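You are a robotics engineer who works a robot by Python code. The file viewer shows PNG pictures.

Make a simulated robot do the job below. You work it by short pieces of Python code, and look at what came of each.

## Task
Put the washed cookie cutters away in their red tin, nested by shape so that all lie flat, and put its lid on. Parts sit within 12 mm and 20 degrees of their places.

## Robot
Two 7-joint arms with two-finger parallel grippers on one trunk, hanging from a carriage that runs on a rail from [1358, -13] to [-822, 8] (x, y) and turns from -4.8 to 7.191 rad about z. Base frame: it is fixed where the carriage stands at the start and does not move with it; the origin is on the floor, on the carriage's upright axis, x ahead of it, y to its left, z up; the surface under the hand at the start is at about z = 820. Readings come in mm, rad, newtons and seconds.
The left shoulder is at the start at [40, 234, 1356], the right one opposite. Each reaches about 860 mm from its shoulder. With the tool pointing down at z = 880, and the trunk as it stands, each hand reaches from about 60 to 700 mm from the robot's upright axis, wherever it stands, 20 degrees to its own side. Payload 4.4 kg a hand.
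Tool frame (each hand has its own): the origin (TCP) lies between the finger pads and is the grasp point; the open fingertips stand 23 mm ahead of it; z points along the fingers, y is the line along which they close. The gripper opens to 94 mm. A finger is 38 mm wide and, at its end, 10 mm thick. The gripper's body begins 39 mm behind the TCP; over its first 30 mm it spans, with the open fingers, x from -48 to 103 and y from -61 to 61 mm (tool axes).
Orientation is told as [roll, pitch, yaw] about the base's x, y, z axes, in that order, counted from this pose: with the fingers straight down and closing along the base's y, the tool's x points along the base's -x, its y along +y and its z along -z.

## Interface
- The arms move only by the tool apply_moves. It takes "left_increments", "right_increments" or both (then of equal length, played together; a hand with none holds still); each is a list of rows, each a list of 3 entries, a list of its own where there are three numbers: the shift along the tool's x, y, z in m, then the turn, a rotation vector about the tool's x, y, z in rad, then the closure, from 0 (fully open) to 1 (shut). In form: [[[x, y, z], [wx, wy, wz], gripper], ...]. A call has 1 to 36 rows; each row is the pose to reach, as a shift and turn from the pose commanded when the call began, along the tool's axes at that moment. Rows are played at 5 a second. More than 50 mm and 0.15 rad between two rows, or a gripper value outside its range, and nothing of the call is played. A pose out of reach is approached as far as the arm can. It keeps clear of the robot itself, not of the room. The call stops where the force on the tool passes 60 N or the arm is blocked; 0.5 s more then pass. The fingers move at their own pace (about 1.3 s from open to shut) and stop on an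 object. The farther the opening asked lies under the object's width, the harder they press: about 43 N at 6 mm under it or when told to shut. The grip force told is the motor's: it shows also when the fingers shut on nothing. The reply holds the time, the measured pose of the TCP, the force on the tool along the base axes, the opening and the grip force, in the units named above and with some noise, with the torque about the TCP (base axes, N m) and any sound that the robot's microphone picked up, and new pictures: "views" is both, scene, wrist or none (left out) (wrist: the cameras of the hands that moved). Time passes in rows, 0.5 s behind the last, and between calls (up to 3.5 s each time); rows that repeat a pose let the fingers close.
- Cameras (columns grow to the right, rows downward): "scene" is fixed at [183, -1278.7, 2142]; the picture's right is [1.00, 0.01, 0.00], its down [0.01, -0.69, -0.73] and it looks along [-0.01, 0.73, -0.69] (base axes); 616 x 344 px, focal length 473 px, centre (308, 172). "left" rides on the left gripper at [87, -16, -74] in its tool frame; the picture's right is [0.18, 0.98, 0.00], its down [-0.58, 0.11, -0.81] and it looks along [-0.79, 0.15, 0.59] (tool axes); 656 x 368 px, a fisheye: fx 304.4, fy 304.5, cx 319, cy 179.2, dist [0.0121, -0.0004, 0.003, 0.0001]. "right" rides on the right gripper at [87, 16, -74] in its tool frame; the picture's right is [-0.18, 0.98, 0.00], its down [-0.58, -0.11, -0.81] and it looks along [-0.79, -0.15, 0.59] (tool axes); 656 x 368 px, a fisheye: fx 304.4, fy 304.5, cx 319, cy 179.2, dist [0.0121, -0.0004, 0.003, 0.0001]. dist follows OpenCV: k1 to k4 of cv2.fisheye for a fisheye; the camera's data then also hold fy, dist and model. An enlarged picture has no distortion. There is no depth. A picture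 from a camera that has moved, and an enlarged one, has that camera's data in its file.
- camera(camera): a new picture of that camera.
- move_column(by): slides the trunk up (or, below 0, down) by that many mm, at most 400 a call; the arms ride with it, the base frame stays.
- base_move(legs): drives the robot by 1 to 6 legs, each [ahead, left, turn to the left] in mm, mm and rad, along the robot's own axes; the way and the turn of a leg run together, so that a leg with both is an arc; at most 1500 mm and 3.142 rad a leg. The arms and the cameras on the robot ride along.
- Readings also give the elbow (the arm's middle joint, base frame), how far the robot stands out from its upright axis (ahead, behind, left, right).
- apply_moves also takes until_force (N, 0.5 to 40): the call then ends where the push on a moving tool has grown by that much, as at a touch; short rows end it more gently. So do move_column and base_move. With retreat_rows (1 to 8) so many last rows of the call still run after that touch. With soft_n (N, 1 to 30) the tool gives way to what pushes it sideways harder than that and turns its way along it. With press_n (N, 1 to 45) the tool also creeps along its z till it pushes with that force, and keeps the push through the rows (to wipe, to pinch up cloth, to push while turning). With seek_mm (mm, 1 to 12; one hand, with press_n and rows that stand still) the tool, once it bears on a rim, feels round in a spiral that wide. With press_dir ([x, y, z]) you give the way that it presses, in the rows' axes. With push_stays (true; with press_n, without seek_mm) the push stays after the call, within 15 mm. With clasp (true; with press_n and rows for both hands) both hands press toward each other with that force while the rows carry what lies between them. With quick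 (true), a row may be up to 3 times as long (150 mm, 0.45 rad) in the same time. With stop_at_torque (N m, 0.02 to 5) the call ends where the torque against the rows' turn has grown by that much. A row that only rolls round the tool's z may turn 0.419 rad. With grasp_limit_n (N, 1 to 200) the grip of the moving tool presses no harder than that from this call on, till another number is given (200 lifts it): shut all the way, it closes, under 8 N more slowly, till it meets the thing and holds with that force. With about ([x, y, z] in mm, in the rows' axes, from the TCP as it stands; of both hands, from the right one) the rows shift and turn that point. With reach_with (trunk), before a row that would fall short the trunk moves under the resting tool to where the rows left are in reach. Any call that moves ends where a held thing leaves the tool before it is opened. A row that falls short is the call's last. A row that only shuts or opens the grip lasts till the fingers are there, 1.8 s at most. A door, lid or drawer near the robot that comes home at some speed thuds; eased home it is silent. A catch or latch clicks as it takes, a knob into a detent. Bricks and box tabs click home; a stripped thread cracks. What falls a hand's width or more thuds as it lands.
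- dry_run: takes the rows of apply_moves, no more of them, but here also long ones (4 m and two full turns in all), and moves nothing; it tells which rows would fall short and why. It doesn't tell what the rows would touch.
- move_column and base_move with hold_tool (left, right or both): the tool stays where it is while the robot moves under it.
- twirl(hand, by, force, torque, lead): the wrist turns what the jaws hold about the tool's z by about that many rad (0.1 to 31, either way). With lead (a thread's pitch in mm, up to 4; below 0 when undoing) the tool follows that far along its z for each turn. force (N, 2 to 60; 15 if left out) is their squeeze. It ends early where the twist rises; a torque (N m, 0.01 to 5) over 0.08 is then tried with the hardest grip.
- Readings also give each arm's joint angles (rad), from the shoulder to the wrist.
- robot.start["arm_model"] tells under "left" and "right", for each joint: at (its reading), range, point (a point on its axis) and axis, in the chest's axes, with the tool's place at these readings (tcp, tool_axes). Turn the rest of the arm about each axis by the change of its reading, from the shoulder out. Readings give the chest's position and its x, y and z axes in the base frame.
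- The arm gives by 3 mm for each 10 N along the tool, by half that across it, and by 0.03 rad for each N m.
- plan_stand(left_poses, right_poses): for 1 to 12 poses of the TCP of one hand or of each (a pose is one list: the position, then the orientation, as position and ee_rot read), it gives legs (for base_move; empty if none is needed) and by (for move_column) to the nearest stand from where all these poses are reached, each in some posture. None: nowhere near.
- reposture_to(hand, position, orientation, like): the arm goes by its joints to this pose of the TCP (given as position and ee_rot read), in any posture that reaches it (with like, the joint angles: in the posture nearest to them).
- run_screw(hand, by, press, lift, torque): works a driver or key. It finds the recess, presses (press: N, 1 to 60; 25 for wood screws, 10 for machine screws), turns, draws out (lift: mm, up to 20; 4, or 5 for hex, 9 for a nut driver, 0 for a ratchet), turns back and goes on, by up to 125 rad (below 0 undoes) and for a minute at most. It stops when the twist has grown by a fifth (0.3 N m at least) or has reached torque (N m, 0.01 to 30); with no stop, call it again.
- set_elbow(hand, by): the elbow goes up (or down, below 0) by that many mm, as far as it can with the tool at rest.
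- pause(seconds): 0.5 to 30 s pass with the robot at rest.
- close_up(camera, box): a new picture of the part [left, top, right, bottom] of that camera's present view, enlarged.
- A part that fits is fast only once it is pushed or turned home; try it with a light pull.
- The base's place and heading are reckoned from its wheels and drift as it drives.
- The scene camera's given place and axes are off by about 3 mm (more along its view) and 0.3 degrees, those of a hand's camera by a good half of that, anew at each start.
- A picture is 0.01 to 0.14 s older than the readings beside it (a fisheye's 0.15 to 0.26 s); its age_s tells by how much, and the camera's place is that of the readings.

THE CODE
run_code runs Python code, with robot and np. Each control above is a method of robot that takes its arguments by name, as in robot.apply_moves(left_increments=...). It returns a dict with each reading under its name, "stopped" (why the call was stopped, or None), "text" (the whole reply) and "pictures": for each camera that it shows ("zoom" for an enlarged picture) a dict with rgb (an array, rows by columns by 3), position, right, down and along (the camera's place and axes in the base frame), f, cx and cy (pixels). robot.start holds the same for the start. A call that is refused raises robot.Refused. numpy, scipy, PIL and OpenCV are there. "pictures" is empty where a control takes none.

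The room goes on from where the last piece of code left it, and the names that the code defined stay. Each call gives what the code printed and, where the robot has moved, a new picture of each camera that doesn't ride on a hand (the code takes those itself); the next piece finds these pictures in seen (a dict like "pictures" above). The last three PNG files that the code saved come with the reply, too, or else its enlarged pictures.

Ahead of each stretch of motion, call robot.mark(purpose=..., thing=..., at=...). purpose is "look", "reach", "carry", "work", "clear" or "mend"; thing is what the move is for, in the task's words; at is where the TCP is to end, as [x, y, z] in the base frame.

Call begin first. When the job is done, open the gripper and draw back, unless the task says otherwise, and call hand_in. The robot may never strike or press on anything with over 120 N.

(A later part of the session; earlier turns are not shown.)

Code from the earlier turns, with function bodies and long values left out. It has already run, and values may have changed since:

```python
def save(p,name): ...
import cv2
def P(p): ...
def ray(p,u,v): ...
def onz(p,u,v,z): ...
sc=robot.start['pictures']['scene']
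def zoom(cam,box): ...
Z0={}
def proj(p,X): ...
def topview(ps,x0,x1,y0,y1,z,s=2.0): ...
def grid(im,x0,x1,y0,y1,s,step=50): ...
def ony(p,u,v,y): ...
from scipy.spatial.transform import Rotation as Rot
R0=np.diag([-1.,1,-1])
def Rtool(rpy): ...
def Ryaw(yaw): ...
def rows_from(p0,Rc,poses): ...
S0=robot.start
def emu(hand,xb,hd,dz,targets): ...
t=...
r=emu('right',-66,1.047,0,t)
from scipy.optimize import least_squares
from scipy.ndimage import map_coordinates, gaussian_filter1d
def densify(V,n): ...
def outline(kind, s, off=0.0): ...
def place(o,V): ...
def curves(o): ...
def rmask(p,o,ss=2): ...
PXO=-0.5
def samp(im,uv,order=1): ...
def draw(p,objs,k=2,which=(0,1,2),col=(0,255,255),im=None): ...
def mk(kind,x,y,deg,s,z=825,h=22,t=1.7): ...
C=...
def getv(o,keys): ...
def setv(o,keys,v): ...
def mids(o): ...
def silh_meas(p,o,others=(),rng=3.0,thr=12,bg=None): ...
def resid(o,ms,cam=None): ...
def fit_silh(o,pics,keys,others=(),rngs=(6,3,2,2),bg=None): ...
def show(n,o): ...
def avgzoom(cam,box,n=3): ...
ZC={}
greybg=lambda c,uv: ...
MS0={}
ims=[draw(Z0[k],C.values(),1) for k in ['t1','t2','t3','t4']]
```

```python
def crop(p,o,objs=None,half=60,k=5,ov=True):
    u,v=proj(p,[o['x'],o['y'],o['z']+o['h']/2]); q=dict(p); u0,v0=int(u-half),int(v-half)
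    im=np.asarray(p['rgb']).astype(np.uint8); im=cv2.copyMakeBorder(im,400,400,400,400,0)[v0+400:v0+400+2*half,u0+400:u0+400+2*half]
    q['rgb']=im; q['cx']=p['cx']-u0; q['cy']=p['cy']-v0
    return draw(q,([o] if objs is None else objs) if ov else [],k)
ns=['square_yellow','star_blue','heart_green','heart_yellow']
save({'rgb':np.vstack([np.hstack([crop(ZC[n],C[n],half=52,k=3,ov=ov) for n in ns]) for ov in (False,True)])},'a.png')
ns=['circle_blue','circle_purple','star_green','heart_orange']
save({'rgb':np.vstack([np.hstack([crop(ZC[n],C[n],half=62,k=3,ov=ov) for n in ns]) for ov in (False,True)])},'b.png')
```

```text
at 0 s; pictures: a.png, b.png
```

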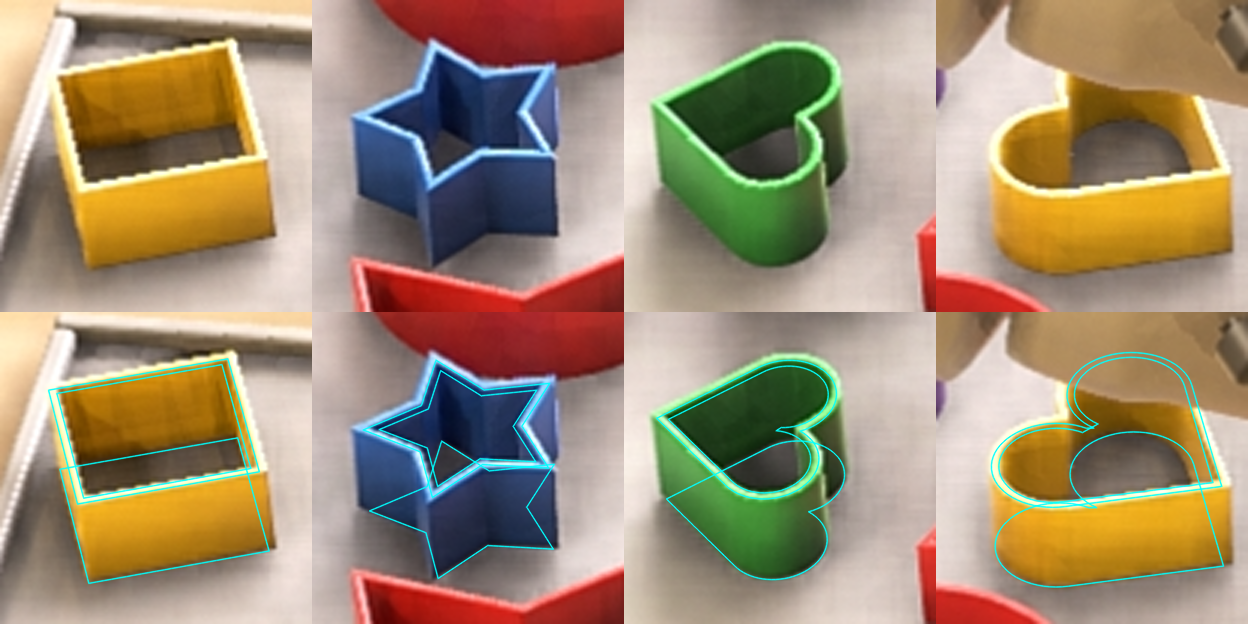

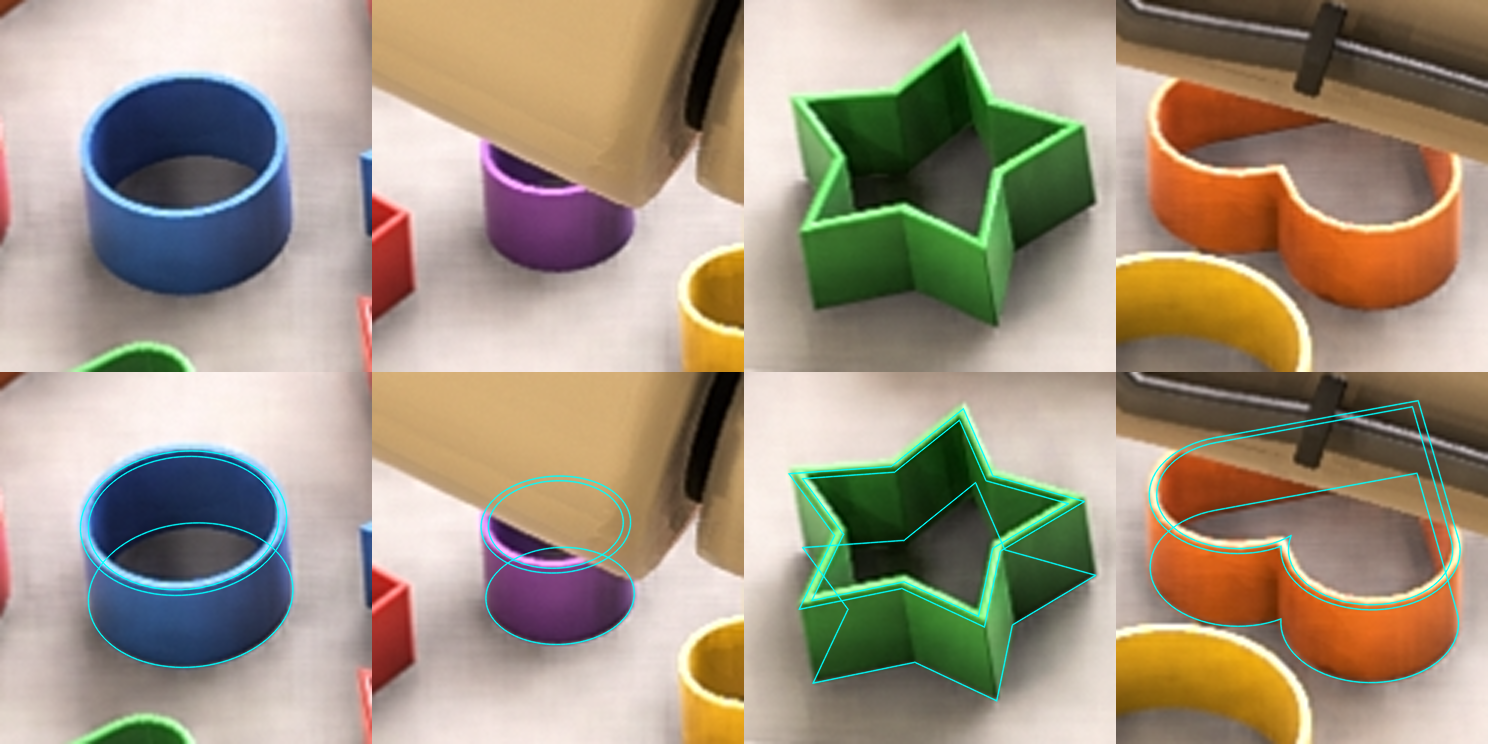

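```python
def sel(m,k): return dict(m,idx=m['idx'][k],uv=m['uv'][k],n=m['n'][k])
def fit_silh(o,pics,keys,others=(),rngs=(6,3,2,2),bg=None,use=(0,1,3)):
    for rng in rngs:
        ms=[m for m in (silh_meas(p,o,others,rng,bg=bg) for p in pics) if m is not None]
        ms=[sel(m,np.isin(m['idx'][:,0],use)) for m in ms]
        r=least_squares(lambda v:resid(setv(o,keys,v),ms),getv(o,keys),loss='cauchy',f_scale=max(.4,rng/5),x_scale=[.03 if k=='th' else 1 for k in keys])
        o=setv(o,keys,r.x)
    return o,ms,np.median(np.abs(r.fun))
C['star_blue'].update(x=42,y=28,th=np.radians(-33),s=[23.9,13.4],h=23)
C['square_yellow'].update(x=-128,y=247,s=[22.2],h=23)
C['heart_yellow'].update(s=[15.8,13.9,38.2],h=23); C['heart_green'].update(s=[11.2,9.9,27.1],h=23)
for n,o in C.items():
    keys=['x','y','h']+(['th'] if o['kind']!='circle' else [])+['s%d'%i for i in range(len(o['s']))]
    if n in('circle_purple','heart_yellow','heart_orange'): keys=[k for k in keys if k in('x','y','th')]
    oth=[q for k,q in C.items() if k!=n and np.hypot(q['x']-o['x'],q['y']-o['y'])<130]
    C[n],MS0[n],e=fit_silh(o,[ZC[n]],keys,oth,bg=greybg,rngs=(3,2,2)); show(n,C[n]); print('e %.2f n %d'%(e,len(MS0[n][0]['uv'])))
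def ridge_meas(p,o,rng=3,sig=1.0,thr=6,mask=None):
    im=np.asarray(p['rgb']).astype(float).mean(-1); H,W=im.shape
    cs=np.stack(curves(o)); uv=proj(p,(cs[0]+cs[2])/2)+PXO
    m=(uv+np.roll(uv,-1,0))/2; tg=np.roll(uv,-1,0)-uv; tg/=np.linalg.norm(tg,axis=-1,keepdims=True)+1e-9; n=np.stack([tg[...,1],-tg[...,0]],-1)
    ds=np.arange(-rng-4*sig,rng+4*sig+.01,.25); pr=samp(im,m[:,None]+n[:,None]*ds[None,:,None])
    g=-gaussian_filter1d(pr,4*sig,axis=1,order=2)*16*sig**2; gg=g.copy(); gg[:,np.abs(ds)>rng]=0
    k=np.clip(gg.argmax(1),1,len(ds)-2); i=np.arange(len(k)); y0,y1,y2=g[i,k-1],g[i,k],g[i,k+1]; d=ds[k]+.25*np.clip((y0-y2)/(2*(y0-2*y1+y2)-1e-9),-1,1)
    good=(y1>thr)&(np.abs(ds[k])<rng-.1)&(m[:,0]>6)&(m[:,0]<W-7)&(m[:,1]>6)&(m[:,1]<H-7)
    if mask is not None: good&=mask(m)
    return dict(p=p,idx=np.c_[np.full(len(i),4),i][good],uv=(m+n*d[:,None])[good],n=n[good])
def mids(o):
    c=curves(o); c.append((c[0]+c[2])/2)
    return np.stack([(X+np.roll(X,-1,0))/2 for X in c])
def fit_ridge(o,pics,keys,rngs=(6,3,2,2),**kw):
    for rng in rngs:
        ms=[ridge_meas(p,o,rng,**kw) for p in pics]
        r=least_squares(lambda v:resid(setv(o,keys,v),ms),getv(o,keys),loss='cauchy',f_scale=max(.4,rng/5),x_scale=[.03 if k=='th' else 1 for k in keys])
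        o=setv(o,keys,r.x)
    return o,ms,np.median(np.abs(r.fun))
N={'circle':mk('circle',545,-81,0,[45.5],822,10,2),'square':mk('square',645.5,71,13.5,[36],822,10,2),'star':mk('star',655.5,-43,-1,[69.5,39],822,10,2),'heart':mk('heart',531,13,103,[29.7,26,71.5],822,10,2)}
for n,o in N.items():
    keys=['x','y']+(['th'] if o['kind']!='circle' else [])+(['s%d'%i for i in range(len(o['s']))] if n!='heart' else ['s0','s1'])
    N[n],ms,e=fit_ridge(o,[Z0['tin']],keys,thr=15); show(n,N[n]); print(e,len(ms[0]['uv']))
save({'rgb':draw(Z0['tin'],N.values(),2)},'a.png')
```

```text
circle_red     x 54.1 y 107.6 th 0.0 s [40.29] z 825.0 h 22.25 t 1.70 e 0.17 n 128
circle_orange  x 276.0 y 86.3 th 0.0 s [35.74] z 825.0 h 22.09 t 1.70 e 0.14 n 127
circle_yellow  x 147.8 y 106.7 th 0.0 s [31.25] z 825.0 h 21.63 t 1.70 e 0.13 n 111
circle_green   x 188.1 y -106.4 th 0.0 s [26.66] z 825.0 h 21.19 t 1.70 e 0.11 n 115
circle_blue    x -19.1 y 31.2 th 0.0 s [22.14] z 825.0 h 22.02 t 1.70 e 0.15 n 119
circle_purple  x 36.5 y 239.3 th 0.0 s [17.4] z 825.0 h 22.00 t 1.70 e 0.06 n 60
square_red     x -39.4 y 210.5 th 51.7 s [31.25] z 825.0 h 22.18 t 1.70 e 0.09 n 116
square_orange  x -71.3 y 130.8 th 49.4 s [26.76] z 825.0 h 21.68 t 1.70 e 0.06 n 93
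square_yellow  x -128.8 y 245.8 th 16.2 s [21.25] z 825.0 h 24.38 t 1.70 e 0.12 n 78
star_red       x 62.6 y -57.7 th -10.8 s [59.71 33.39] z 825.0 h 22.11 t 1.70 e 0.16 n 137
star_orange    x 171.9 y -16.7 th 85.4 s [50.68 28.52] z 825.0 h 22.08 t 1.70 e 0.20 n 137
star_yellow    x 260.6 y -56.1 th -8.0 s [41.83 23.39] z 825.0 h 21.84 t 1.70 e 0.22 n 117
star_green     x -130.6 y -72.6 th 83.2 s [33.12 18.5 ] z 825.0 h 22.19 t 1.70 e 0.21 n 114
star_blue      x 43.2 y 29.3 th -33.0 s [24.23 13.52] z 825.0 h 21.95 t 1.70 e 0.11 n 72
heart_red      x -105.2 y 31.8 th 90.6 s [24.9  21.89 60.21] z 825.0 h 22.05 t 1.70 e 0.14 n 153
heart_orange   x 177.2 y 174.6 th 58.4 s [20.3  17.75 49.66] z 825.0 h 22.31 t 1.70 e 0.14 n 81
heart_yellow   x 90.6 y 200.8 th -30.3 s [15.8 13.9 38.2] z 825.0 h 23.00 t 1.70 e 0.26 n 84
heart_green    x -23.0 y -49.7 th 173.1 s [11.   10.17 26.81] z 825.0 h 22.03 t 1.70 e 0.12 n 119
circle         x 545.0 y -81.3 th 0.0 s [45.07] z 822.0 h 10.00 t 2.00 0.11709893899722182 92
square         x 646.0 y 70.9 th 13.2 s [35.97] z 822.0 h 10.00 t 2.00 0.0681444752350893 96
star           x 657.0 y -38.6 th -4.9 s [69.16 38.66] z 822.0 h 10.00 t 2.00 0.14639623759191667 115
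heart          x 531.4 y 12.7 th 103.2 s [29.62 26.13 71.5 ] z 822.0 h 10.00 t 2.00 0.1113142626268568 90
at 0 s; pictures: a.png
```

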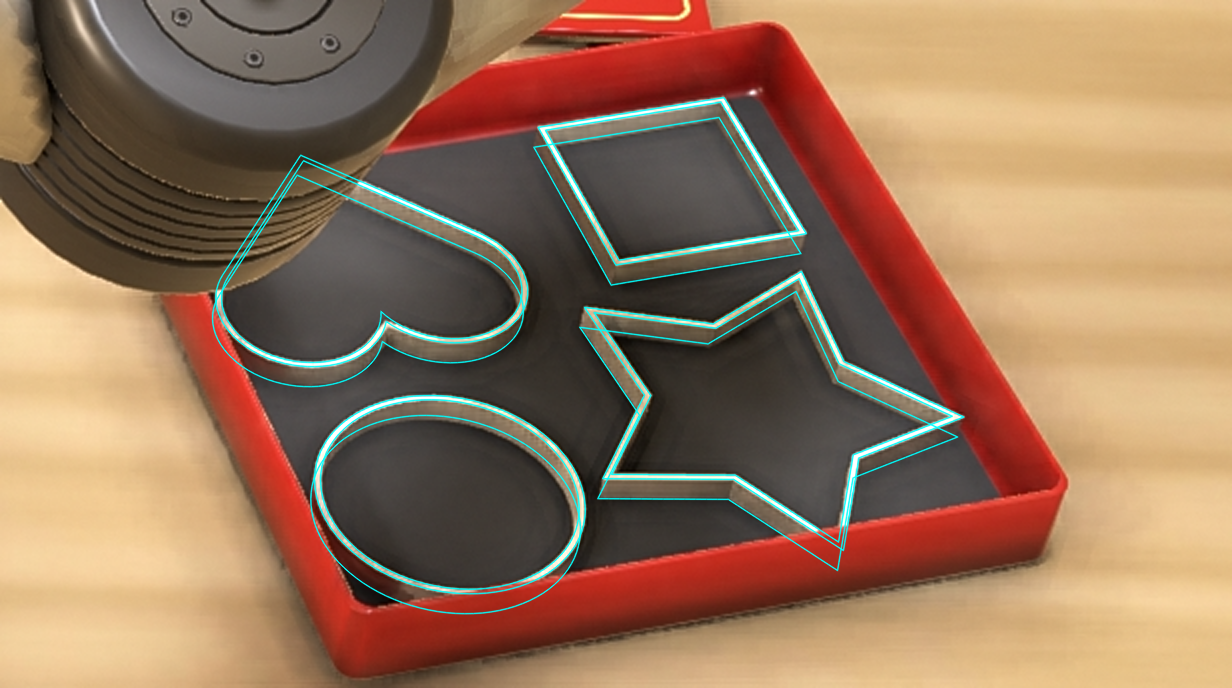

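```python
AM=S0['arm_model']
def fk(hand,q):
    m=AM[hand]; pts=[np.array(a,float) for a in m['point']]; T=np.eye(4); out=[]; axs=[]
    for i in range(7):
        ax=np.array(m['axis'][i],float); ax/=np.linalg.norm(ax)
        out.append(T[:3,:3]@pts[i]+T[:3,3]); axs.append(T[:3,:3]@ax)
        R=Rot.from_rotvec(ax*(q[i]-m['at'][i])).as_matrix(); A=np.eye(4); A[:3,:3]=R; A[:3,3]=pts[i]-R@pts[i]; T=T@A
    return T[:3,:3]@np.array(m['tcp'])+T[:3,3], T[:3,:3]@np.array(m['tool_axes']).T, np.array(out), np.array(axs)
for h in('left','right'):
    p,R,J,A=fk(h,np.zeros(7)); print(h,p.round(),R.round(2).tolist(),J.round().tolist(),A.round(2).tolist())
def Lrows(path): return rows_from(np.array(S0['left_position']),Rtool(S0['left_ee_rot']),[(p[:3],Ryaw(p[3]),0) for p in path])
for path in ([(300,320,1040,0),(100,320,1020,0),(-100,320,1020,0)],[(300,320,1040,0.5),(100,320,1020,1.0),(-100,320,1020,1.5)],[(300,320,1040,0),(100,330,1040,0),(0,330,1100,0)],[(300,320,1100,0),(250,330,1250,0),(230,330,1300,0)]):
    print(path,robot.dry_run(left_increments=Lrows(path))['text'])
# wall
for n,(u,v) in dict(sillL=(200,117),sillR=(379,121),wallfoot=(420,125),wallfoot2=(500,126),floorwall=(100,232),floorwall2=(170,233)).items():
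    print(n,onz(sc,u,v,820).round(),onz(sc,u,v,0).round(),ony(sc,u,v,420).round())
```

```text
left [  40.  234. -862.] [[-1.0, 0.0, 0.0], [0.0, 1.0, 0.0], [-0.0, 0.0, -1.0]] [[40.0, 161.0, 0.0], [40.0, 234.0, 0.0], [40.0, 234.0, -112.0], [71.0, 234.0, -374.0], [40.0, 234.0, -479.0], [40.0, 234.0, -700.0], [40.0, 234.0, -755.0]] [[0.0, -1.0, 0.0], [1.0, 0.0, 0.0], [-0.0, -0.0, 1.0], [0.0, -1.0, -0.0], [0.0, -0.0, 1.0], [-0.0, -1.0, -0.0], [-0.0, -0.0, 1.0]]
right [  40. -234. -862.] [[-1.0, 0.0, 0.0], [0.0, 1.0, 0.0], [-0.0, 0.0, -1.0]] [[40.0, -161.0, 0.0], [40.0, -234.0, 0.0], [40.0, -234.0, -112.0], [71.0, -234.0, -375.0], [40.0, -234.0, -479.0], [40.0, -234.0, -700.0], [40.0, -234.0, -755.0]] [[0.0, -1.0, 0.0], [-1.0, 0.0, -0.0], [0.0, 0.0, -1.0], [-0.0, -1.0, 0.0], [0.0, 0.0, -1.0], [-0.0, -1.0, -0.0], [0.0, 0.0, -1.0]]
[(300, 320, 1040, 0), (100, 320, 1020, 0), (-100, 320, 1020, 0)] left hand would fall short: row 1, 2, 3 (row 1: the arm would meet the robot's body; short by 204.0 mm and 0.0 rad; the last pose is in reach with the trunk moved by 50.0 mm; with reach_with the robot looks for a place from which the rows are in reach)
[(300, 320, 1040, 0.5), (100, 320, 1020, 1.0), (-100, 320, 1020, 1.5)] left hand would fall short: row 1, 2, 3 (row 1: the arm would meet the robot's body; short by 204.0 mm and 0.506 rad; the last pose is in reach with the trunk moved by 50.0 mm; with reach_with the robot looks for a place from which the rows are in reach)
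[(300, 320, 1040, 0), (100, 330, 1040, 0), (0, 330, 1100, 0)] left hand would fall short: row 1, 2, 3 (row 1: the arm would meet the robot's body; short by 204.0 mm and 0.0 rad; the last pose is in reach with the trunk moved by -400.0 mm; with reach_with the robot looks for a place from which the rows are in reach)
[(300, 320, 1100, 0), (250, 330, 1250, 0), (230, 330, 1300, 0)] left hand would fall short: row 1, 2, 3 (row 1: the arm would meet the robot's body; short by 212.0 mm and 0.0 rad; the last pose is in reach with the trunk moved by -100.0 mm; with reach_with the robot looks for a place from which the rows are in reach)
sillL [-336.  487.  820.] [-659. 1583.    0.] [-317.  420.  870.]
sillR [492. 465. 820.] [ 684. 1547.    0.] [484. 420. 854.]
wallfoot [676. 437. 820.] [ 981. 1501.    0.] [671. 420. 833.]
wallfoot2 [1038.  433.  820.] [1568. 1495.    0.] [1031.  420.  830.]
floorwall [-575. -201.  820.] [-1045.   468.     0.] [-1011.   420.    59.]
floorwall2 [-322. -203.  820.] [-636.  464.    0.] [-615.  420.   55.]
at 0 s; pictures: scene
```

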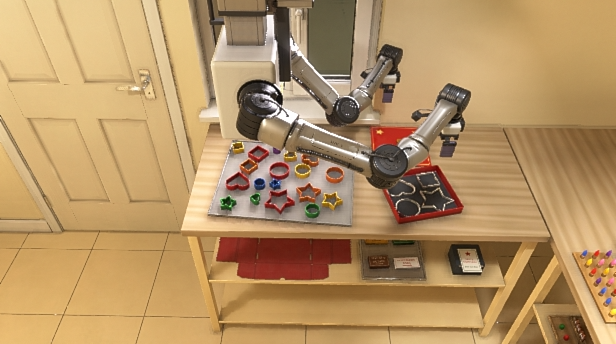

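```python
LIM=np.array(AM['right']['range'])
def Rx(a): c,s=np.cos(a),np.sin(a); return np.array([[1,0,0],[0,c,-s],[0,s,c]])
def Ry(a): c,s=np.cos(a),np.sin(a); return np.array([[c,0,s],[0,1,0],[-s,0,c]])
def Rz(a): c,s=np.cos(a),np.sin(a); return np.array([[c,-s,0],[s,c,0],[0,0,1]])
def ffk(hand,q):
    s=1 if hand=='left' else -1
    S=np.array([40,234.4*s,0]); R=Ry(-q[0])@Rx(s*q[1])@Rz(s*q[2]); U=S+R@[0,0,-112]; E=S+R@[31.5,0,-374.5]
    R=R@Ry(-q[3]); F=E+R@[-31.5,0,-105]; W=E+R@[-31.5,0,-325.5]; R=R@Rz(s*q[4])@Ry(-q[5])@Rz(s*q[6])
    T=W+R@[0,0,-162]; return T,R@R0,np.array([S,U,E,F,W])
for h in('left','right'):
    q=np.array(S0[h+'_joint angles']); print(ffk(h,q)[0]+S0['chest position'],ffk(h,q)[2][2]+S0['chest position'],np.round(ffk(h,q)[1],2).tolist())
def boxd(X):
    d=np.abs(X-[0,0,-15])-[94,145,135]; return np.linalg.norm(np.maximum(d,0),axis=-1)+np.minimum(d.max(-1),0)
def seg(a,b,n=8): return a+(b-a)*np.linspace(0,1,n)[:,None]
def trunkclear(hand,q):
    T,R,J=ffk(hand,q); return min((boxd(seg(J[1],J[2]))-55).min(),boxd(J[2])-70,(boxd(seg(J[3],J[4]))-50).min())
def sols(W):
    # all (q1..q4) for right wrist point W (chest frame), scanning q3
    S=np.array([40,-234.4,0]); d=W-S; D=np.linalg.norm(d); out=[]
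    q4s=np.linspace(.2,2.51,400); v=np.array([31.5,0,-374.5])+np.c_[-31.5*np.cos(q4s)+325.5*np.sin(q4s),0*q4s,-31.5*np.sin(q4s)-325.5*np.cos(q4s)]
    L=np.linalg.norm(v,axis=1); i=np.argmin(abs(L-D))
    if abs(L[i]-D)>2: return out
    for q3 in np.arange(-2.5,2.51,.05):
        w=Rz(-q3)@v[i]; A=np.hypot(w[1],w[2])
        if abs(d[1])>A: continue
        ph=np.arctan2(w[2],w[1])
        for sg in(1,-1):
            a=sg*np.arccos(d[1]/A)-ph; a=(a+np.pi)%(2*np.pi)-np.pi; q2=-a
            u=Rx(a)@w; q1=np.arctan2(d[2],d[0])-np.arctan2(u[2],u[0]); q1=(q1+2)%(2*np.pi)-2
            q=np.array([q1,q2,q3,q4s[i]])
            if (q>LIM[:4,0]).all() and (q<LIM[:4,1]).all() and q2<1.5: out.append(q)
    return out
def toR(x,y,xb,hd): c,s=np.cos(hd),np.sin(hd); return np.array([c*(x-xb)+s*y,-s*(x-xb)+c*y])
T=[(n,o['x'],o['y']) for n,o in list(C.items())+list(N.items())]+[('lid',570,295)]
for hd,xb in((40,-80),(50,-100),(60,-66),(60,-130),(75,-100),(75,-160),(90,-150)):
    line=[]
    for n,x,y in T:
        best=-1e9
        for z in (865,910):
            W=np.r_[toR(x,y,xb,np.radians(hd)),z+162-1356]; b=-999
            for q in sols(W):
                mg=min(np.minimum(q-LIM[:4,0],LIM[:4,1]-q).min()*200,trunkclear('right',np.r_[q,0,0,0])); b=max(b,mg)
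            best=b if best==-1e9 else min(best,b)
        line.append(int(best))
    print(hd,xb,line)
print([t[0] for t in T])
```

```text
[ 496.2792488   374.34513175 1039.2560108 ] [ 301.87824981  128.8035113  1107.24633392] [[-1.0, -0.0, -0.0], [-0.0, 1.0, -0.0], [0.0, -0.0, -1.0]]
[ 613.40157526 -103.2495971  1168.46587719] [ 391.4422076  -334.13417595 1264.51277816] [[-1.0, 0.0, -0.0], [0.0, 1.0, 0.0], [0.0, 0.0, -1.0]]
40 -80 [70, 86, 71, 13, 51, 39, 27, 36, -7, 14, 27, 38, 62, 40, 55, 78, 58, 29, 134, 101, 118, 124, -999]
50 -100 [56, 72, 56, 9, 41, 57, 43, 49, 12, 8, 19, 31, 59, 29, 60, 89, 75, 24, 142, 119, 132, 136, 33]
60 -66 [49, 45, 38, 4, 46, 62, 45, 47, 15, 12, 7, 14, 63, 29, 52, 67, 80, 36, 111, 137, 143, 137, 108]
60 -130 [41, 63, 42, 13, 29, 77, 63, 64, 34, 4, 13, 31, 52, 18, 55, 73, 79, 18, 124, 131, 139, 143, 98]
75 -100 [27, 34, 20, 13, 30, 78, 71, 67, 44, 9, 4, 20, 66, 14, 63, 43, 53, 29, 85, 145, 113, 96, 132]
75 -160 [21, 53, 24, 22, 15, 71, 68, 48, 61, 4, 12, 38, 48, 6, 40, 51, 52, 14, 97, 142, 144, 109, 127]
90 -150 [8, 42, 12, 35, 14, 45, 46, 36, 76, 13, 14, 23, 60, 4, 40, 30, 29, 22, 82, 112, 106, 80, 143]
['circle_red', 'circle_orange', 'circle_yellow', 'circle_green', 'circle_blue', 'circle_purple', 'square_red', 'square_orange', 'square_yellow', 'star_red', 'star_orange', 'star_yellow', 'star_green', 'star_blue', 'heart_red', 'heart_orange', 'heart_yellow', 'heart_green', 'circle', 'square', 'star', 'heart', 'lid']
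at 0 s; pictures: none, as the robot has not moved
```

```python
def marg(x,y,z,xb,hd,dz):
    W=np.r_[toR(x,y,xb,np.radians(hd)),z+162-1356-dz]; b=-999; bq=None
    for q in sols(W):
        mg=min(np.minimum(q-LIM[:4,0],LIM[:4,1]-q).min()*200,(q[3]-.45)*200,trunkclear('right',np.r_[q,0,0,0]))
        if mg>b: b,bq=mg,q
    return b,bq
TT=[t for t in T if t[0] in('circle_green','square_yellow','star_red','star_orange','star_blue','heart_green','circle_blue','heart_red','star_green','square','star')]
res=[]
for hd in(45,60,75,90):
  for xb in(-150,-100,-50):
    for dz in(40,80,120):
        line=[int(min(marg(x,y,z,xb,hd,dz)[0] for z in ((860,) if x>400 else (860,905)))) for n,x,y in TT]
        res.append((min(line),hd,xb,dz,line))
for r in sorted(res,reverse=True)[:12]: print(r)
print([t[0] for t in TT])
```

```text
(58, 90, -100, 80, [79, 79, 58, 71, 62, 60, 65, 68, 86, 88, 66])
(44, 90, -50, 80, [77, 78, 44, 79, 60, 45, 75, 54, 76, 142, 125])
(40, 75, -100, 80, [66, 81, 40, 64, 58, 66, 67, 66, 81, 81, 78])
(39, 90, -50, 120, [103, 75, 39, 95, 88, 41, 91, 51, 74, 105, 86])
(35, 90, -100, 40, [53, 53, 61, 45, 35, 61, 40, 68, 62, 124, 106])
(34, 90, -50, 40, [51, 70, 46, 55, 34, 46, 50, 53, 78, 146, 145])
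(33, 75, -100, 40, [41, 57, 43, 37, 33, 67, 42, 66, 56, 119, 115])
(33, 75, -150, 40, [48, 44, 57, 33, 38, 77, 35, 68, 43, 50, 43])
(27, 90, -150, 40, [62, 42, 75, 41, 42, 76, 33, 65, 50, 58, 27])
(26, 75, -50, 40, [37, 73, 26, 46, 31, 53, 53, 52, 72, 144, 145])
(23, 60, -100, 40, [36, 62, 23, 35, 37, 73, 49, 64, 52, 85, 97])
(22, 75, -50, 80, [64, 75, 22, 72, 58, 52, 78, 52, 80, 136, 134])
['circle_green', 'circle_blue', 'square_yellow', 'star_red', 'star_orange', 'star_green', 'star_blue', 'heart_red', 'heart_green', 'square', 'star']
at 0 s; pictures: none, as the robot has not moved
```

```python
def wristfor(hand,q4,Rt):
    s=1 if hand=='left' else -1
    R=Ry(-q4[0])@Rx(s*q4[1])@Rz(s*q4[2])@Ry(-q4[3]); M=R.T@Rt@R0.T
    a,b,c=Rot.from_matrix(M).as_euler('ZYZ'); out=[]
    for a_,b_,c_ in((a,b,c),(a+np.pi,-b,c+np.pi)):
        w=lambda x:(x+np.pi)%(2*np.pi)-np.pi
        out.append(np.r_[q4,w(s*a_),-b_,w(s*c_)])
    return out
qL0=np.array(S0['left_joint angles'])
def pathinfo(hand,q0,q1,dz=80):
    rows=[]
    for s in np.linspace(0,1,11):
        q=q0+(q1-q0)*s; T_,R,J=ffk(hand,q); o=np.array([0,0,1356+dz])
        pts=np.array([T_+R@np.array(v) for v in [(x,y,z) for x in(-48,103) for y in(-61,61) for z in(-39,-69)]+[(x,y,23) for x in(-19,19) for y in(-57,57)]+[(125,0,-74)]])+o
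        rows.append((*(T_+o),*(J[2]+o),*(J[4]+o),max(pts[:,1].max(),J[2][1]+70,J[4][1]+55),pts[:,2].min(),trunkclear(hand,q),np.degrees(np.arccos(-R[2,2]))))
    return np.array(rows).round().astype(int)
W=np.array([150,-270,-260.])
for q4 in sols(W):
    if abs(q4[2])<.06:
        for q in wristfor('left',q4,Ryaw(0)):
            if q[5]<0: qL1=q; print(q.round(2),ffk('left',q)[0].round())
print(pathinfo('left',qL0,qL1))
```

```text
[-0.7   0.36 -0.05  2.5   0.25 -1.75  0.32] [ 150.  270. -422.]
[-0.7   0.27 -0.    2.5   0.21 -1.78  0.22] [ 150.  270. -422.]
[-0.7   0.18  0.05  2.5   0.17 -1.8   0.11] [ 150.  270. -422.]
[[ 496  376 1119  301  130 1187  496  376 1281  437 1096   -1    0]
 [ 466  397 1098  267  147 1149  464  384 1259  459 1070    2    5]
 [ 436  412 1082  226  165 1117  432  386 1242  474 1049    3    9]
 [ 408  419 1069  180  182 1091  401  382 1226  482 1032    9   13]
 [ 380  418 1057  131  199 1073  369  374 1213  482 1018   16   16]
 [ 352  409 1046   79  216 1063  338  361 1200  473 1006   24   18]
 [ 322  392 1035   25  234 1060  304  345 1189  456  995   31   18]
 [ 288  369 1025  -28  251 1067  269  327 1180  431  986   36   16]
 [ 248  340 1016  -80  268 1081  231  308 1174  401  981   42   13]
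 [ 202  306 1012 -128  285 1104  191  289 1172  366  982   48    7]
 [ 150  270 1014 -173  301 1133  150  270 1176  371  991   54    0]]
at 0 s; pictures: none, as the robot has not moved
```

```python
for path in ([(496,300,1040,0)],[(496,250,1040,0),(300,250,1000,0),(180,270,940,0)],[(520,375,1040,0),(520,250,1000,0),(300,250,980,0),(180,270,940,0)],[(470,375,980,0),(300,330,950,0),(180,280,940,0)],[(480,370,1040,0)],[(496,375,960,0)]):
    print(path,robot.dry_run(left_increments=Lrows(path))['text'])
for Wl in ([170,-200,-260.],[180,-170,-250.]):
  for q4 in sols(np.array(Wl)):
    if abs(q4[1]-.1)<.06:
        for q in wristfor('left',q4,Ryaw(0)):
            if q[5]<0: qL1=q; print(q.round(2),ffk('left',q)[0].round())
  print(pathinfo('left',qL0,qL1))
```

```text
[(496, 300, 1040, 0)] left hand would fall short: row 1 (row 1: the arm would meet the robot's body; short by 55.0 mm and 0.0 rad; another posture of the arm reaches the last pose; with reach_with the robot looks for a place from which the rows are in reach)
[(496, 250, 1040, 0), (300, 250, 1000, 0), (180, 270, 940, 0)] left hand would fall short: row 1, 2, 3 (row 1: the arm would meet the robot's body; short by 125.0 mm and 0.0 rad; another posture of the arm reaches the last pose; with reach_with the robot looks for a place from which the rows are in reach)
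[(520, 375, 1040, 0), (520, 250, 1000, 0), (300, 250, 980, 0), (180, 270, 940, 0)] left hand would fall short: row 2, 3, 4 (row 2: the arm would meet the robot's body; short by 97.0 mm and 0.0 rad; another posture of the arm reaches the last pose; with reach_with the robot looks for a place from which the rows are in reach)
[(470, 375, 980, 0), (300, 330, 950, 0), (180, 280, 940, 0)] left hand would fall short: row 2, 3 (row 2: the arm would meet the robot's body; short by 175.0 mm and 0.0 rad; another posture of the arm reaches the last pose; with reach_with the robot looks for a place from which the rows are in reach)
[(480, 370, 1040, 0)] every row is in reach
[(496, 375, 960, 0)] every row is in reach
[-0.59  0.12 -0.2   2.48 -0.01 -1.87  0.23] [ 170.  200. -421.]
[[ 496  376 1119  301  130 1187  496  376 1281  437 1096   -1    0]
 [ 473  391 1107  270  145 1152  471  376 1268  452 1078    2    5]
 [ 451  398 1096  233  159 1122  446  369 1256  460 1063    2   10]
 [ 429  396 1086  192  174 1098  421  356 1243  459 1049    6   15]
 [ 408  386 1075  147  188 1079  396  339 1229  449 1035   12   18]
 [ 384  368 1062  100  202 1066  367  317 1215  431 1021   19   19]
 [ 355  342 1048   51  216 1061  336  293 1201  405 1007   25   19]
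 [ 320  311 1034    1  231 1062  300  269 1189  374  995   32   17]
 [ 278  276 1022  -49  245 1071  260  244 1180  337  986   37   13]
 [ 228  238 1014  -97  259 1087  216  221 1175  329  984   42    7]
 [ 170  200 1015 -142  273 1109  170  200 1177  343  992   48    0]]
[-0.53  0.08 -0.3   2.47 -0.08 -1.94  0.27] [ 180.  170. -412.]
[[ 496  376 1119  301  130 1187  496  376 1281  437 1096   -1    0]
 [ 476  387 1111  271  143 1154  474  372 1272  448 1082    2    6]
 [ 457  390 1104  237  156 1126  452  361 1263  452 1070    2   10]
 [ 439  384 1095  199  169 1102  430  344 1252  447 1058    4   15]
 [ 419  369 1085  157  182 1083  406  323 1240  433 1045   10   17]
 [ 396  347 1073  112  194 1069  380  298 1226  410 1032   16   19]
 [ 369  318 1059   65  207 1062  349  270 1212  381 1018   22   19]
 [ 334  284 1044   17  219 1061  313  243 1199  347 1005   28   17]
 [ 291  247 1031  -30  232 1067  272  216 1189  308  996   34   13]
 [ 239  208 1024  -77  244 1079  228  191 1184  314  994   39    7]
 [ 180  170 1024 -123  257 1098  180  170 1186  327 1001   44    0]]
at 0 s; pictures: scene
```

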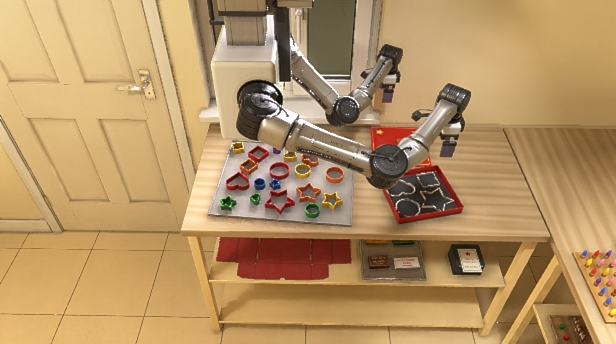

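```python
for xb,hd,dz in ((-100,90,80),(-90,80,80)):
  print(xb,hd,dz)
  for n,o in C.items():
    k=N[o['kind']]
    t=[(612,-102,1249,0.3),(o['x'],o['y'],900,0.8),(o['x'],o['y'],862,0.8),(o['x'],o['y'],900,0.8),(k['x'],k['y'],900,0.3),(k['x'],k['y'],865,0.3)]
    print(n,emu('right',xb,np.radians(hd),dz,t)['text'][:150])
```

```text
-100 90 80
circle_red right hand would fall short: row 1, 2, 3, 4, 5, 6 (row 1: joint 4 at its end (1 is at the shoulder); short by 481.0 mm and 0.663 rad; another posture 
circle_orange right hand would fall short: row 1, 2, 3, 4, 5, 6 (row 1: joint 4 at its end (1 is at the shoulder); short by 481.0 mm and 0.663 rad; another posture 
circle_yellow right hand would fall short: row 1, 2, 3, 4, 5, 6 (row 1: joint 4 at its end (1 is at the shoulder); short by 481.0 mm and 0.663 rad; another posture 
circle_green right hand would fall short: row 1, 2, 3, 4, 5 (row 1: joint 4 at its end (1 is at the shoulder); short by 481.0 mm and 0.663 rad; another posture of 
circle_blue right hand would fall short: row 1, 2, 3, 4, 5, 6 (row 1: joint 4 at its end (1 is at the shoulder); short by 481.0 mm and 0.663 rad; another posture 
circle_purple right hand would fall short: row 1, 2, 5, 6 (row 1: joint 4 at its end (1 is at the shoulder); short by 481.0 mm and 0.663 rad; another posture of the
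square_red right hand would fall short: row 1, 2, 3, 4, 5 (row 1: joint 4 at its end (1 is at the shoulder); short by 481.0 mm and 0.663 rad; another posture of 
square_orange right hand would fall short: row 1, 2, 3, 4, 5 (row 1: joint 4 at its end (1 is at the shoulder); short by 481.0 mm and 0.663 rad; another posture of 
square_yellow right hand would fall short: row 1, 2, 3, 4, 5 (row 1: joint 4 at its end (1 is at the shoulder); short by 481.0 mm and 0.663 rad; another posture of 
star_red right hand would fall short: row 1, 2, 3, 4, 5 (row 1: joint 4 at its end (1 is at the shoulder); short by 481.0 mm and 0.663 rad; another posture of 
star_orange right hand would fall short: row 1, 2, 3, 4, 5, 6 (row 1: joint 4 at its end (1 is at the shoulder); short by 481.0 mm and 0.663 rad; another posture 
star_yellow right hand would fall short: row 1, 2, 3, 4, 5, 6 (row 1: joint 4 at its end (1 is at the shoulder); short by 481.0 mm and 0.663 rad; another posture 
star_green right hand would fall short: row 1, 2, 3, 4, 5 (row 1: joint 4 at its end (1 is at the shoulder); short by 481.0 mm and 0.663 rad; another posture of 
star_blue right hand would fall short: row 1, 2, 3, 4, 5, 6 (row 1: joint 4 at its end (1 is at the shoulder); short by 481.0 mm and 0.663 rad; another posture 
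heart_red right hand would fall short: row 1, 2, 3, 4, 5 (row 1: joint 4 at its end (1 is at the shoulder); short by 481.0 mm and 0.663 rad; another posture of 
heart_orange right hand would fall short: row 1 (row 1: joint 4 at its end (1 is at the shoulder); short by 481.0 mm and 0.663 rad; another posture of the arm reac
heart_yellow right hand would fall short: row 1 (row 1: joint 4 at its end (1 is at the shoulder); short by 481.0 mm and 0.663 rad; another posture of the arm reac
heart_green right hand would fall short: row 1, 2, 3, 4, 5 (row 1: joint 4 at its end (1 is at the shoulder); short by 481.0 mm and 0.663 rad; another posture of 
-90 80 80
circle_red right hand would fall short: row 2, 3, 4, 5 (row 2: joint 4 at its end (1 is at the shoulder); short by 380.0 mm and 0.262 rad; another posture of the
circle_orange every row is in reach
circle_yellow every row is in reach
circle_green right hand would fall short: row 2, 3, 4, 5, 6 (row 2: joint 2, 3 at its end (1 is at the shoulder); short by 216.0 mm and 0.192 rad; another posture 
circle_blue right hand would fall short: row 2, 3, 4, 5, 6 (row 2: joint 4 at its end (1 is at the shoulder); short by 458.0 mm and 0.314 rad; another posture of 
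circle_purple right hand would fall short: row 2 (row 2: joint 4 at its end (1 is at the shoulder); short by 413.0 mm and 0.262 rad; another posture of the arm reac
square_red right hand would fall short: row 2, 3, 4, 5 (row 2: joint 4 at its end (1 is at the shoulder); short by 525.0 mm and 0.332 rad; another posture of the
square_orange right hand would fall short: row 2, 3, 4, 5 (row 2: joint 4 at its end (1 is at the shoulder); short by 542.0 mm and 0.349 rad; another posture of the
square_yellow right hand would fall short: row 2, 3, 4, 5 (row 2: joint 4 at its end (1 is at the shoulder); short by 633.0 mm and 0.349 rad; another posture of the
star_red right hand would fall short: row 2, 3, 4, 5 (row 2: joint 3, 4, 5 at its end (1 is at the shoulder); short by 304.0 mm and 0.227 rad; another posture 
star_orange right hand would fall short: row 2, 3, 4, 5 (row 2: joint 3, 5 at its end (1 is at the shoulder); short by 211.0 mm and 0.192 rad; another posture of 
star_yellow right hand would fall short: row 2, 3, 4, 5 (row 2: joint 3, 5 at its end (1 is at the shoulder); short by 155.0 mm and 0.157 rad; another posture of 
star_green right hand would fall short: row 2, 3, 4, 5 (row 2: joint 4 at its end (1 is at the shoulder); short by 560.0 mm and 0.349 rad; another posture of the
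star_blue right hand would fall short: row 2, 3, 4, 5 (row 2: joint 4 at its end (1 is at the shoulder); short by 376.0 mm and 0.262 rad; another posture of the
heart_red right hand would fall short: row 2, 3, 4, 5 (row 2: joint 4 at its end (1 is at the shoulder); short by 555.0 mm and 0.349 rad; another posture of the
heart_orange every row is in reach
heart_yellow every row is in reach
heart_green right hand would fall short: row 2, 3, 4, 5 (row 2: joint 4 at its end (1 is at the shoulder); short by 437.0 mm and 0.297 rad; another posture of the
at 0 s; pictures: scene
```

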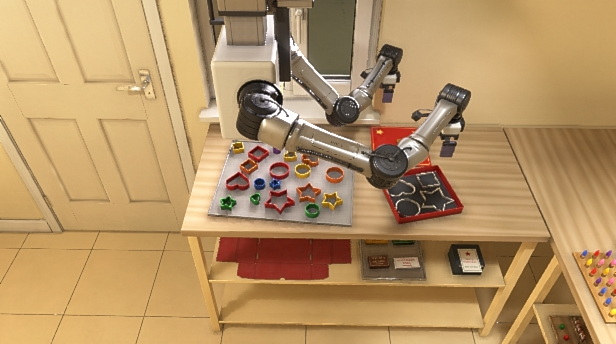

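```python
def emu2(xb,hd,dz,targets,yaw0=0.0):
    hd=np.radians(hd); poses=[]
    for s in (.25,.5,.75,1):
        xy=toR(612,-102,xb*s,hd*s); poses.append(([*xy,1169-s*(1169-(1000-dz))],Ryaw(-hd*s+yaw0*s),0))
    for x,y,z,yaw in targets:
        poses.append(([*toR(x,y,xb,hd),z-dz],Ryaw(yaw-hd),0))
    rows=rows_from(np.array(S0['right_position']),Rtool(S0['right_ee_rot']),poses)
    return robot.dry_run(right_increments=rows)['text'].replace('right hand would fall short','SHORT').replace('(1 is at the shoulder)','')
for xb,hd,dz in ((-100,90,80),(-90,75,80),(-80,60,70)):
  print(xb,hd,dz)
  for n,o in C.items():
    k=N[o['kind']]
    t=[(k['x'],k['y'],900,0.3),(o['x'],o['y'],900,0.8),(o['x'],o['y'],862,0.8),(o['x'],o['y'],900,0.8),(k['x'],k['y'],900,0.3),(k['x'],k['y'],865,0.3)]
    print(' ',n,emu2(xb,hd,dz,t)[:110])
```

```text
-100 90 80
  circle_red SHORT: row 6, 7, 8, 9, 10 (row 6: joint 2, 3 at its end ; short by 514.0 mm and 0.489 rad; another posture of 
  circle_orange SHORT: row 6, 7, 8, 9, 10 (row 6: joint 2, 3 at its end ; short by 302.0 mm and 0.489 rad; another posture of 
  circle_yellow SHORT: row 6, 7, 8, 9, 10 (row 6: joint 2, 3 at its end ; short by 427.0 mm and 0.471 rad; another posture of 
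  circle_green SHORT: row 6, 7, 8, 9, 10 (row 6: joint 2, 3 at its end ; short by 348.0 mm and 0.489 rad; another posture of 
  circle_blue SHORT: row 6, 7, 8, 9, 10 (row 6: joint 2, 3 at its end ; short by 565.0 mm and 0.489 rad; another posture of 
  circle_purple SHORT: row 6, 7, 8, 9, 10 (row 6: joint 2, 3 at its end ; short by 586.0 mm and 0.471 rad; another posture of 
  square_red SHORT: row 6, 7, 8, 9 (row 6: joint 2, 3 at its end ; short by 570.0 mm and 0.419 rad; another posture of the 
  square_orange SHORT: row 6, 7, 8, 9 (row 6: joint 2, 3 at its end ; short by 589.0 mm and 0.401 rad; another posture of the 
  square_yellow SHORT: row 6, 7, 8, 9 (row 6: joint 2, 3 at its end ; short by 665.0 mm and 0.419 rad; another posture of the 
  star_red SHORT: row 6, 7, 8, 9, 10 (row 6: joint 2, 3 at its end ; short by 463.0 mm and 0.384 rad; another posture of 
  star_orange SHORT: row 6, 7, 8, 9, 10 (row 6: joint 2, 3 at its end ; short by 351.0 mm and 0.367 rad; another posture of 
  star_yellow SHORT: row 6, 7, 8, 9, 10 (row 6: joint 2, 3 at its end ; short by 265.0 mm and 0.332 rad; another posture of 
  star_green SHORT: row 6, 7, 8, 9, 10 (row 6: joint 2, 3 at its end ; short by 657.0 mm and 0.419 rad; another posture of 
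  star_blue SHORT: row 6, 7, 8, 9, 10 (row 6: joint 2, 3 at its end ; short by 480.0 mm and 0.384 rad; another posture of 
  heart_red SHORT: row 6, 7, 8, 9, 10 (row 6: joint 2, 3 at its end ; short by 622.0 mm and 0.489 rad; another posture of 
  heart_orange SHORT: row 6, 7, 8, 9, 10 (row 6: joint 2, 3 at its end ; short by 372.0 mm and 0.471 rad; another posture of 
  heart_yellow SHORT: row 6, 7, 8, 9, 10 (row 6: joint 2, 3 at its end ; short by 462.0 mm and 0.489 rad; another posture of 
  heart_green SHORT: row 6, 7, 8, 9, 10 (row 6: joint 2, 3 at its end ; short by 543.0 mm and 0.489 rad; another posture of 
-90 75 80
  circle_red SHORT: row 6, 9 (row 6: joint 5 at its end ; short by 170.0 mm and 0.175 rad; another posture of the arm reach
  circle_orange every row is in reach
  circle_yellow every row is in reach
  circle_green SHORT: row 6, 7, 8 (row 6: joint 5, 7 at its end ; short by 15.0 mm and 0.017 rad; another posture of the arm 
  circle_blue SHORT: row 6, 7, 8, 9 (row 6: joint 5 at its end ; short by 272.0 mm and 0.244 rad; another posture of the arm
  circle_purple every row is in reach
  square_red every row is in reach
  square_orange every row is in reach
  square_yellow every row is in reach
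  star_red SHORT: row 6, 7, 8, 9 (row 6: joint 5 at its end ; short by 180.0 mm and 0.14 rad; another posture of the arm 
  star_orange SHORT: row 6, 7, 8, 9 (row 6: joint 5 at its end ; short by 73.0 mm and 0.07 rad; another posture of the arm r
  star_yellow every row is in reach
  star_green SHORT: row 6, 7, 8, 9 (row 6: joint 5 at its end ; short by 370.0 mm and 0.244 rad; another posture of the arm
  star_blue SHORT: row 6, 7, 8, 9 (row 6: joint 5 at its end ; short by 198.0 mm and 0.157 rad; another posture of the arm
  heart_red SHORT: row 6, 7, 8, 9 (row 6: joint 5 at its end ; short by 339.0 mm and 0.262 rad; another posture of the arm
  heart_orange every row is in reach
  heart_yellow every row is in reach
  heart_green SHORT: row 6, 7, 8, 9 (row 6: joint 5 at its end ; short by 271.0 mm and 0.244 rad; another posture of the arm
-80 60 70
  circle_red every row is in reach
  circle_orange every row is in reach
  circle_yellow every row is in reach
  circle_green SHORT: row 6, 7, 8 (row 6: joint 5 at its end ; short by 52.0 mm and 0.087 rad; another posture of the arm rea
  circle_blue SHORT: row 6, 9 (row 6: joint 5 at its end ; short by 224.0 mm and 0.209 rad; another posture of the arm reach
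  circle_purple every row is in reach
  square_red every row is in reach
  square_orange every row is in reach
  square_yellow every row is in reach
  star_red SHORT: row 6, 7, 8, 9 (row 6: joint 5 at its end ; short by 171.0 mm and 0.14 rad; another posture of the arm 
  star_orange SHORT: row 6, 7, 8 (row 6: joint 5 at its end ; short by 35.0 mm and 0.035 rad; another posture of the arm rea
  star_yellow every row is in reach
  star_green SHORT: row 6, 7, 8, 9 (row 6: joint 5 at its end ; short by 366.0 mm and 0.244 rad; another posture of the arm
  star_blue every row is in reach
  heart_red every row is in reach
  heart_orange every row is in reach
  heart_yellow every row is in reach
  heart_green SHORT: row 6, 7, 8, 9 (row 6: joint 5 at its end ; short by 238.0 mm and 0.209 rad; another posture of the arm
at 0 s; pictures: scene
```

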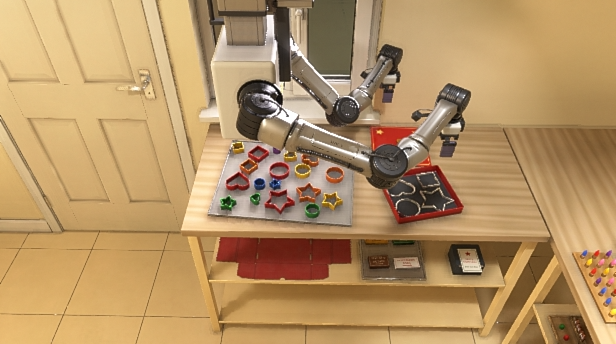

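```python
qR0=np.array(S0['right_joint angles']); CH0=np.array([0,0,1356.])
def flipposes():
    qa=qR0.copy(); qa[5]=-.8; qb=qR0.copy(); qb[4]+=np.pi; qb[5]*=-1; qb[6]+=np.pi
    qs=[qR0+(qa-qR0)*s for s in(.3,.6,1)]+[qa+(qb-qa)*s for s in(.25,.5,.75,1)]
    return [(ffk('right',q)[0]+CH0,ffk('right',q)[1],0) for q in qs]
def emu3(xb,hd,dz,targets,yaw0=0.0):
    hd=np.radians(hd); poses=flipposes()
    for s in (.33,.66,1):
        xy=toR(612,-102,xb*s,hd*s); poses.append(([*xy,1169-s*(1169-(1000-dz))],Ryaw(-hd*s+yaw0*s),0))
    for x,y,z,yaw in targets:
        poses.append(([*toR(x,y,xb,hd),z-dz],Ryaw(yaw-hd),0))
    rows=rows_from(np.array(S0['right_position']),Rtool(S0['right_ee_rot']),poses)
    return robot.dry_run(right_increments=rows)['text'].replace('right hand would fall short','SHORT').replace('(1 is at the shoulder)','')
for xb,hd,dz in ((-90,75,80),(-80,60,70),(-60,50,60)):
  print(xb,hd,dz)
  for n,o in C.items():
    k=N[o['kind']]
    t=[(k['x'],k['y'],900,0.3),(o['x'],o['y'],900,0.8),(o['x'],o['y'],862,0.8),(o['x'],o['y'],900,0.8),(k['x'],k['y'],900,0.3),(k['x'],k['y'],865,0.3)]
    try: print(' ',n,emu3(xb,hd,dz,t)[:110])
    except Exception as e: print(n,e)
```

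```text
-90 75 80
  circle_red SHORT: row 4, 5, 12, 15 (row 4: joint 7 at its end ; short by 42.0 mm and 2.147 rad; another posture of the ar
  circle_orange SHORT: row 4, 5 (row 4: joint 7 at its end ; short by 42.0 mm and 2.147 rad; another posture of the arm reache
  circle_yellow SHORT: row 4, 5 (row 4: joint 7 at its end ; short by 42.0 mm and 2.147 rad; another posture of the arm reache
  circle_green SHORT: row 4, 5, 12, 13, 14 (row 4: joint 7 at its end ; short by 42.0 mm and 2.147 rad; another posture of th
  circle_blue SHORT: row 4, 5, 12, 13, 14, 15 (row 4: joint 7 at its end ; short by 42.0 mm and 2.147 rad; another posture o
  circle_purple SHORT: row 4, 5 (row 4: joint 7 at its end ; short by 42.0 mm and 2.147 rad; another posture of the arm reache
  square_red SHORT: row 4, 5 (row 4: joint 7 at its end ; short by 42.0 mm and 2.147 rad; another posture of the arm reache
  square_orange SHORT: row 4, 5 (row 4: joint 7 at its end ; short by 42.0 mm and 2.147 rad; another posture of the arm reache
  square_yellow SHORT: row 4, 5 (row 4: joint 7 at its end ; short by 42.0 mm and 2.147 rad; another posture of the arm reache
  star_red SHORT: row 4, 5, 12, 13, 14, 15 (row 4: joint 7 at its end ; short by 42.0 mm and 2.147 rad; another posture o
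  star_orange SHORT: row 4, 5, 12, 13, 14, 15 (row 4: joint 7 at its end ; short by 42.0 mm and 2.147 rad; another posture o
  star_yellow SHORT: row 4, 5 (row 4: joint 7 at its end ; short by 42.0 mm and 2.147 rad; another posture of the arm reache
  star_green SHORT: row 4, 5, 12, 13, 14, 15 (row 4: joint 7 at its end ; short by 42.0 mm and 2.147 rad; another posture o
  star_blue SHORT: row 4, 5, 12, 13, 14, 15 (row 4: joint 7 at its end ; short by 42.0 mm and 2.147 rad; another posture o
  heart_red SHORT: row 4, 5, 12, 13, 14, 15 (row 4: joint 7 at its end ; short by 42.0 mm and 2.147 rad; another posture o
  heart_orange SHORT: row 4, 5 (row 4: joint 7 at its end ; short by 42.0 mm and 2.147 rad; another posture of the arm reache
  heart_yellow SHORT: row 4, 5 (row 4: joint 7 at its end ; short by 42.0 mm and 2.147 rad; another posture of the arm reache
  heart_green SHORT: row 4, 5, 12, 13, 14, 15 (row 4: joint 7 at its end ; short by 42.0 mm and 2.147 rad; another posture o
-80 60 70
  circle_red SHORT: row 4, 5 (row 4: joint 7 at its end ; short by 42.0 mm and 2.147 rad; another posture of the arm reache
  circle_orange SHORT: row 4, 5 (row 4: joint 7 at its end ; short by 42.0 mm and 2.147 rad; another posture of the arm reache
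  circle_yellow SHORT: row 4, 5 (row 4: joint 7 at its end ; short by 42.0 mm and 2.147 rad; another posture of the arm reache
  circle_green SHORT: row 4, 5, 12, 13, 14 (row 4: joint 7 at its end ; short by 42.0 mm and 2.147 rad; another posture of th
  circle_blue SHORT: row 4, 5, 12, 15 (row 4: joint 7 at its end ; short by 42.0 mm and 2.147 rad; another posture of the ar
  circle_purple SHORT: row 4, 5 (row 4: joint 7 at its end ; short by 42.0 mm and 2.147 rad; another posture of the arm reache
  square_red SHORT: row 4, 5 (row 4: joint 7 at its end ; short by 42.0 mm and 2.147 rad; another posture of the arm reache
  square_orange SHORT: row 4, 5 (row 4: joint 7 at its end ; short by 42.0 mm and 2.147 rad; another posture of the arm reache
  square_yellow SHORT: row 4, 5 (row 4: joint 7 at its end ; short by 42.0 mm and 2.147 rad; another posture of the arm reache
  star_red SHORT: row 4, 5, 12, 13, 14, 15 (row 4: joint 7 at its end ; short by 42.0 mm and 2.147 rad; another posture o
  star_orange SHORT: row 4, 5, 12, 13, 14 (row 4: joint 7 at its end ; short by 42.0 mm and 2.147 rad; another posture of th
  star_yellow SHORT: row 4, 5 (row 4: joint 7 at its end ; short by 42.0 mm and 2.147 rad; another posture of the arm reache
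  star_green SHORT: row 4, 5, 12, 13, 14, 15 (row 4: joint 7 at its end ; short by 42.0 mm and 2.147 rad; another posture o
  star_blue SHORT: row 4, 5 (row 4: joint 7 at its end ; short by 42.0 mm and 2.147 rad; another posture of the arm reache
  heart_red SHORT: row 4, 5 (row 4: joint 7 at its end ; short by 42.0 mm and 2.147 rad; another posture of the arm reache
  heart_orange SHORT: row 4, 5 (row 4: joint 7 at its end ; short by 42.0 mm and 2.147 rad; another posture of the arm reache
  heart_yellow SHORT: row 4, 5 (row 4: joint 7 at its end ; short by 42.0 mm and 2.147 rad; another posture of the arm reache
  heart_green SHORT: row 4, 5, 12, 13, 14, 15 (row 4: joint 7 at its end ; short by 42.0 mm and 2.147 rad; another posture o
-60 50 60
  circle_red SHORT: row 4, 5 (row 4: joint 7 at its end ; short by 42.0 mm and 2.147 rad; another posture of the arm reache
  circle_orange SHORT: row 4, 5 (row 4: joint 7 at its end ; short by 42.0 mm and 2.147 rad; another posture of the arm reache
  circle_yellow SHORT: row 4, 5 (row 4: joint 7 at its end ; short by 42.0 mm and 2.147 rad; another posture of the arm reache
  circle_green SHORT: row 4, 5, 12, 13, 14 (row 4: joint 7 at its end ; short by 42.0 mm and 2.147 rad; another posture of th
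  circle_blue SHORT: row 4, 5 (row 4: joint 7 at its end ; short by 42.0 mm and 2.147 rad; another posture of the arm reache
  circle_purple SHORT: row 4, 5 (row 4: joint 7 at its end ; short by 42.0 mm and 2.147 rad; another posture of the arm reache
  square_red SHORT: row 4, 5 (row 4: joint 7 at its end ; short by 42.0 mm and 2.147 rad; another posture of the arm reache
  square_orange SHORT: row 4, 5 (row 4: joint 7 at its end ; short by 42.0 mm and 2.147 rad; another posture of the arm reache
  square_yellow SHORT: row 4, 5, 12, 13, 14 (row 4: joint 7 at its end ; short by 42.0 mm and 2.147 rad; another posture of th
  star_red SHORT: row 4, 5, 12, 13, 14, 15 (row 4: joint 7 at its end ; short by 42.0 mm and 2.147 rad; another posture o
  star_orange SHORT: row 4, 5 (row 4: joint 7 at its end ; short by 42.0 mm and 2.147 rad; another posture of the arm reache
  star_yellow SHORT: row 4, 5 (row 4: joint 7 at its end ; short by 42.0 mm and 2.147 rad; another posture of the arm reache
  star_green SHORT: row 4, 5, 12, 13, 14, 15 (row 4: joint 7 at its end ; short by 42.0 mm and 2.147 rad; another posture o
  star_blue SHORT: row 4, 5 (row 4: joint 7 at its end ; short by 42.0 mm and 2.147 rad; another posture of the arm reache
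  heart_red SHORT: row 4, 5 (row 4: joint 7 at its end ; short by 42.0 mm and 2.147 rad; another posture of the arm reache
  heart_orange SHORT: row 4, 5 (row 4: joint 7 at its end ; short by 42.0 mm and 2.147 rad; another posture of the arm reache
  heart_yellow SHORT: row 4, 5 (row 4: joint 7 at its end ; short by 42.0 mm and 2.147 rad; another posture of the arm reache
  heart_green SHORT: row 4, 5 (row 4: joint 7 at its end ; short by 42.0 mm and 2.147 rad; another posture of the arm reache
at 0 s; pictures: scene
```

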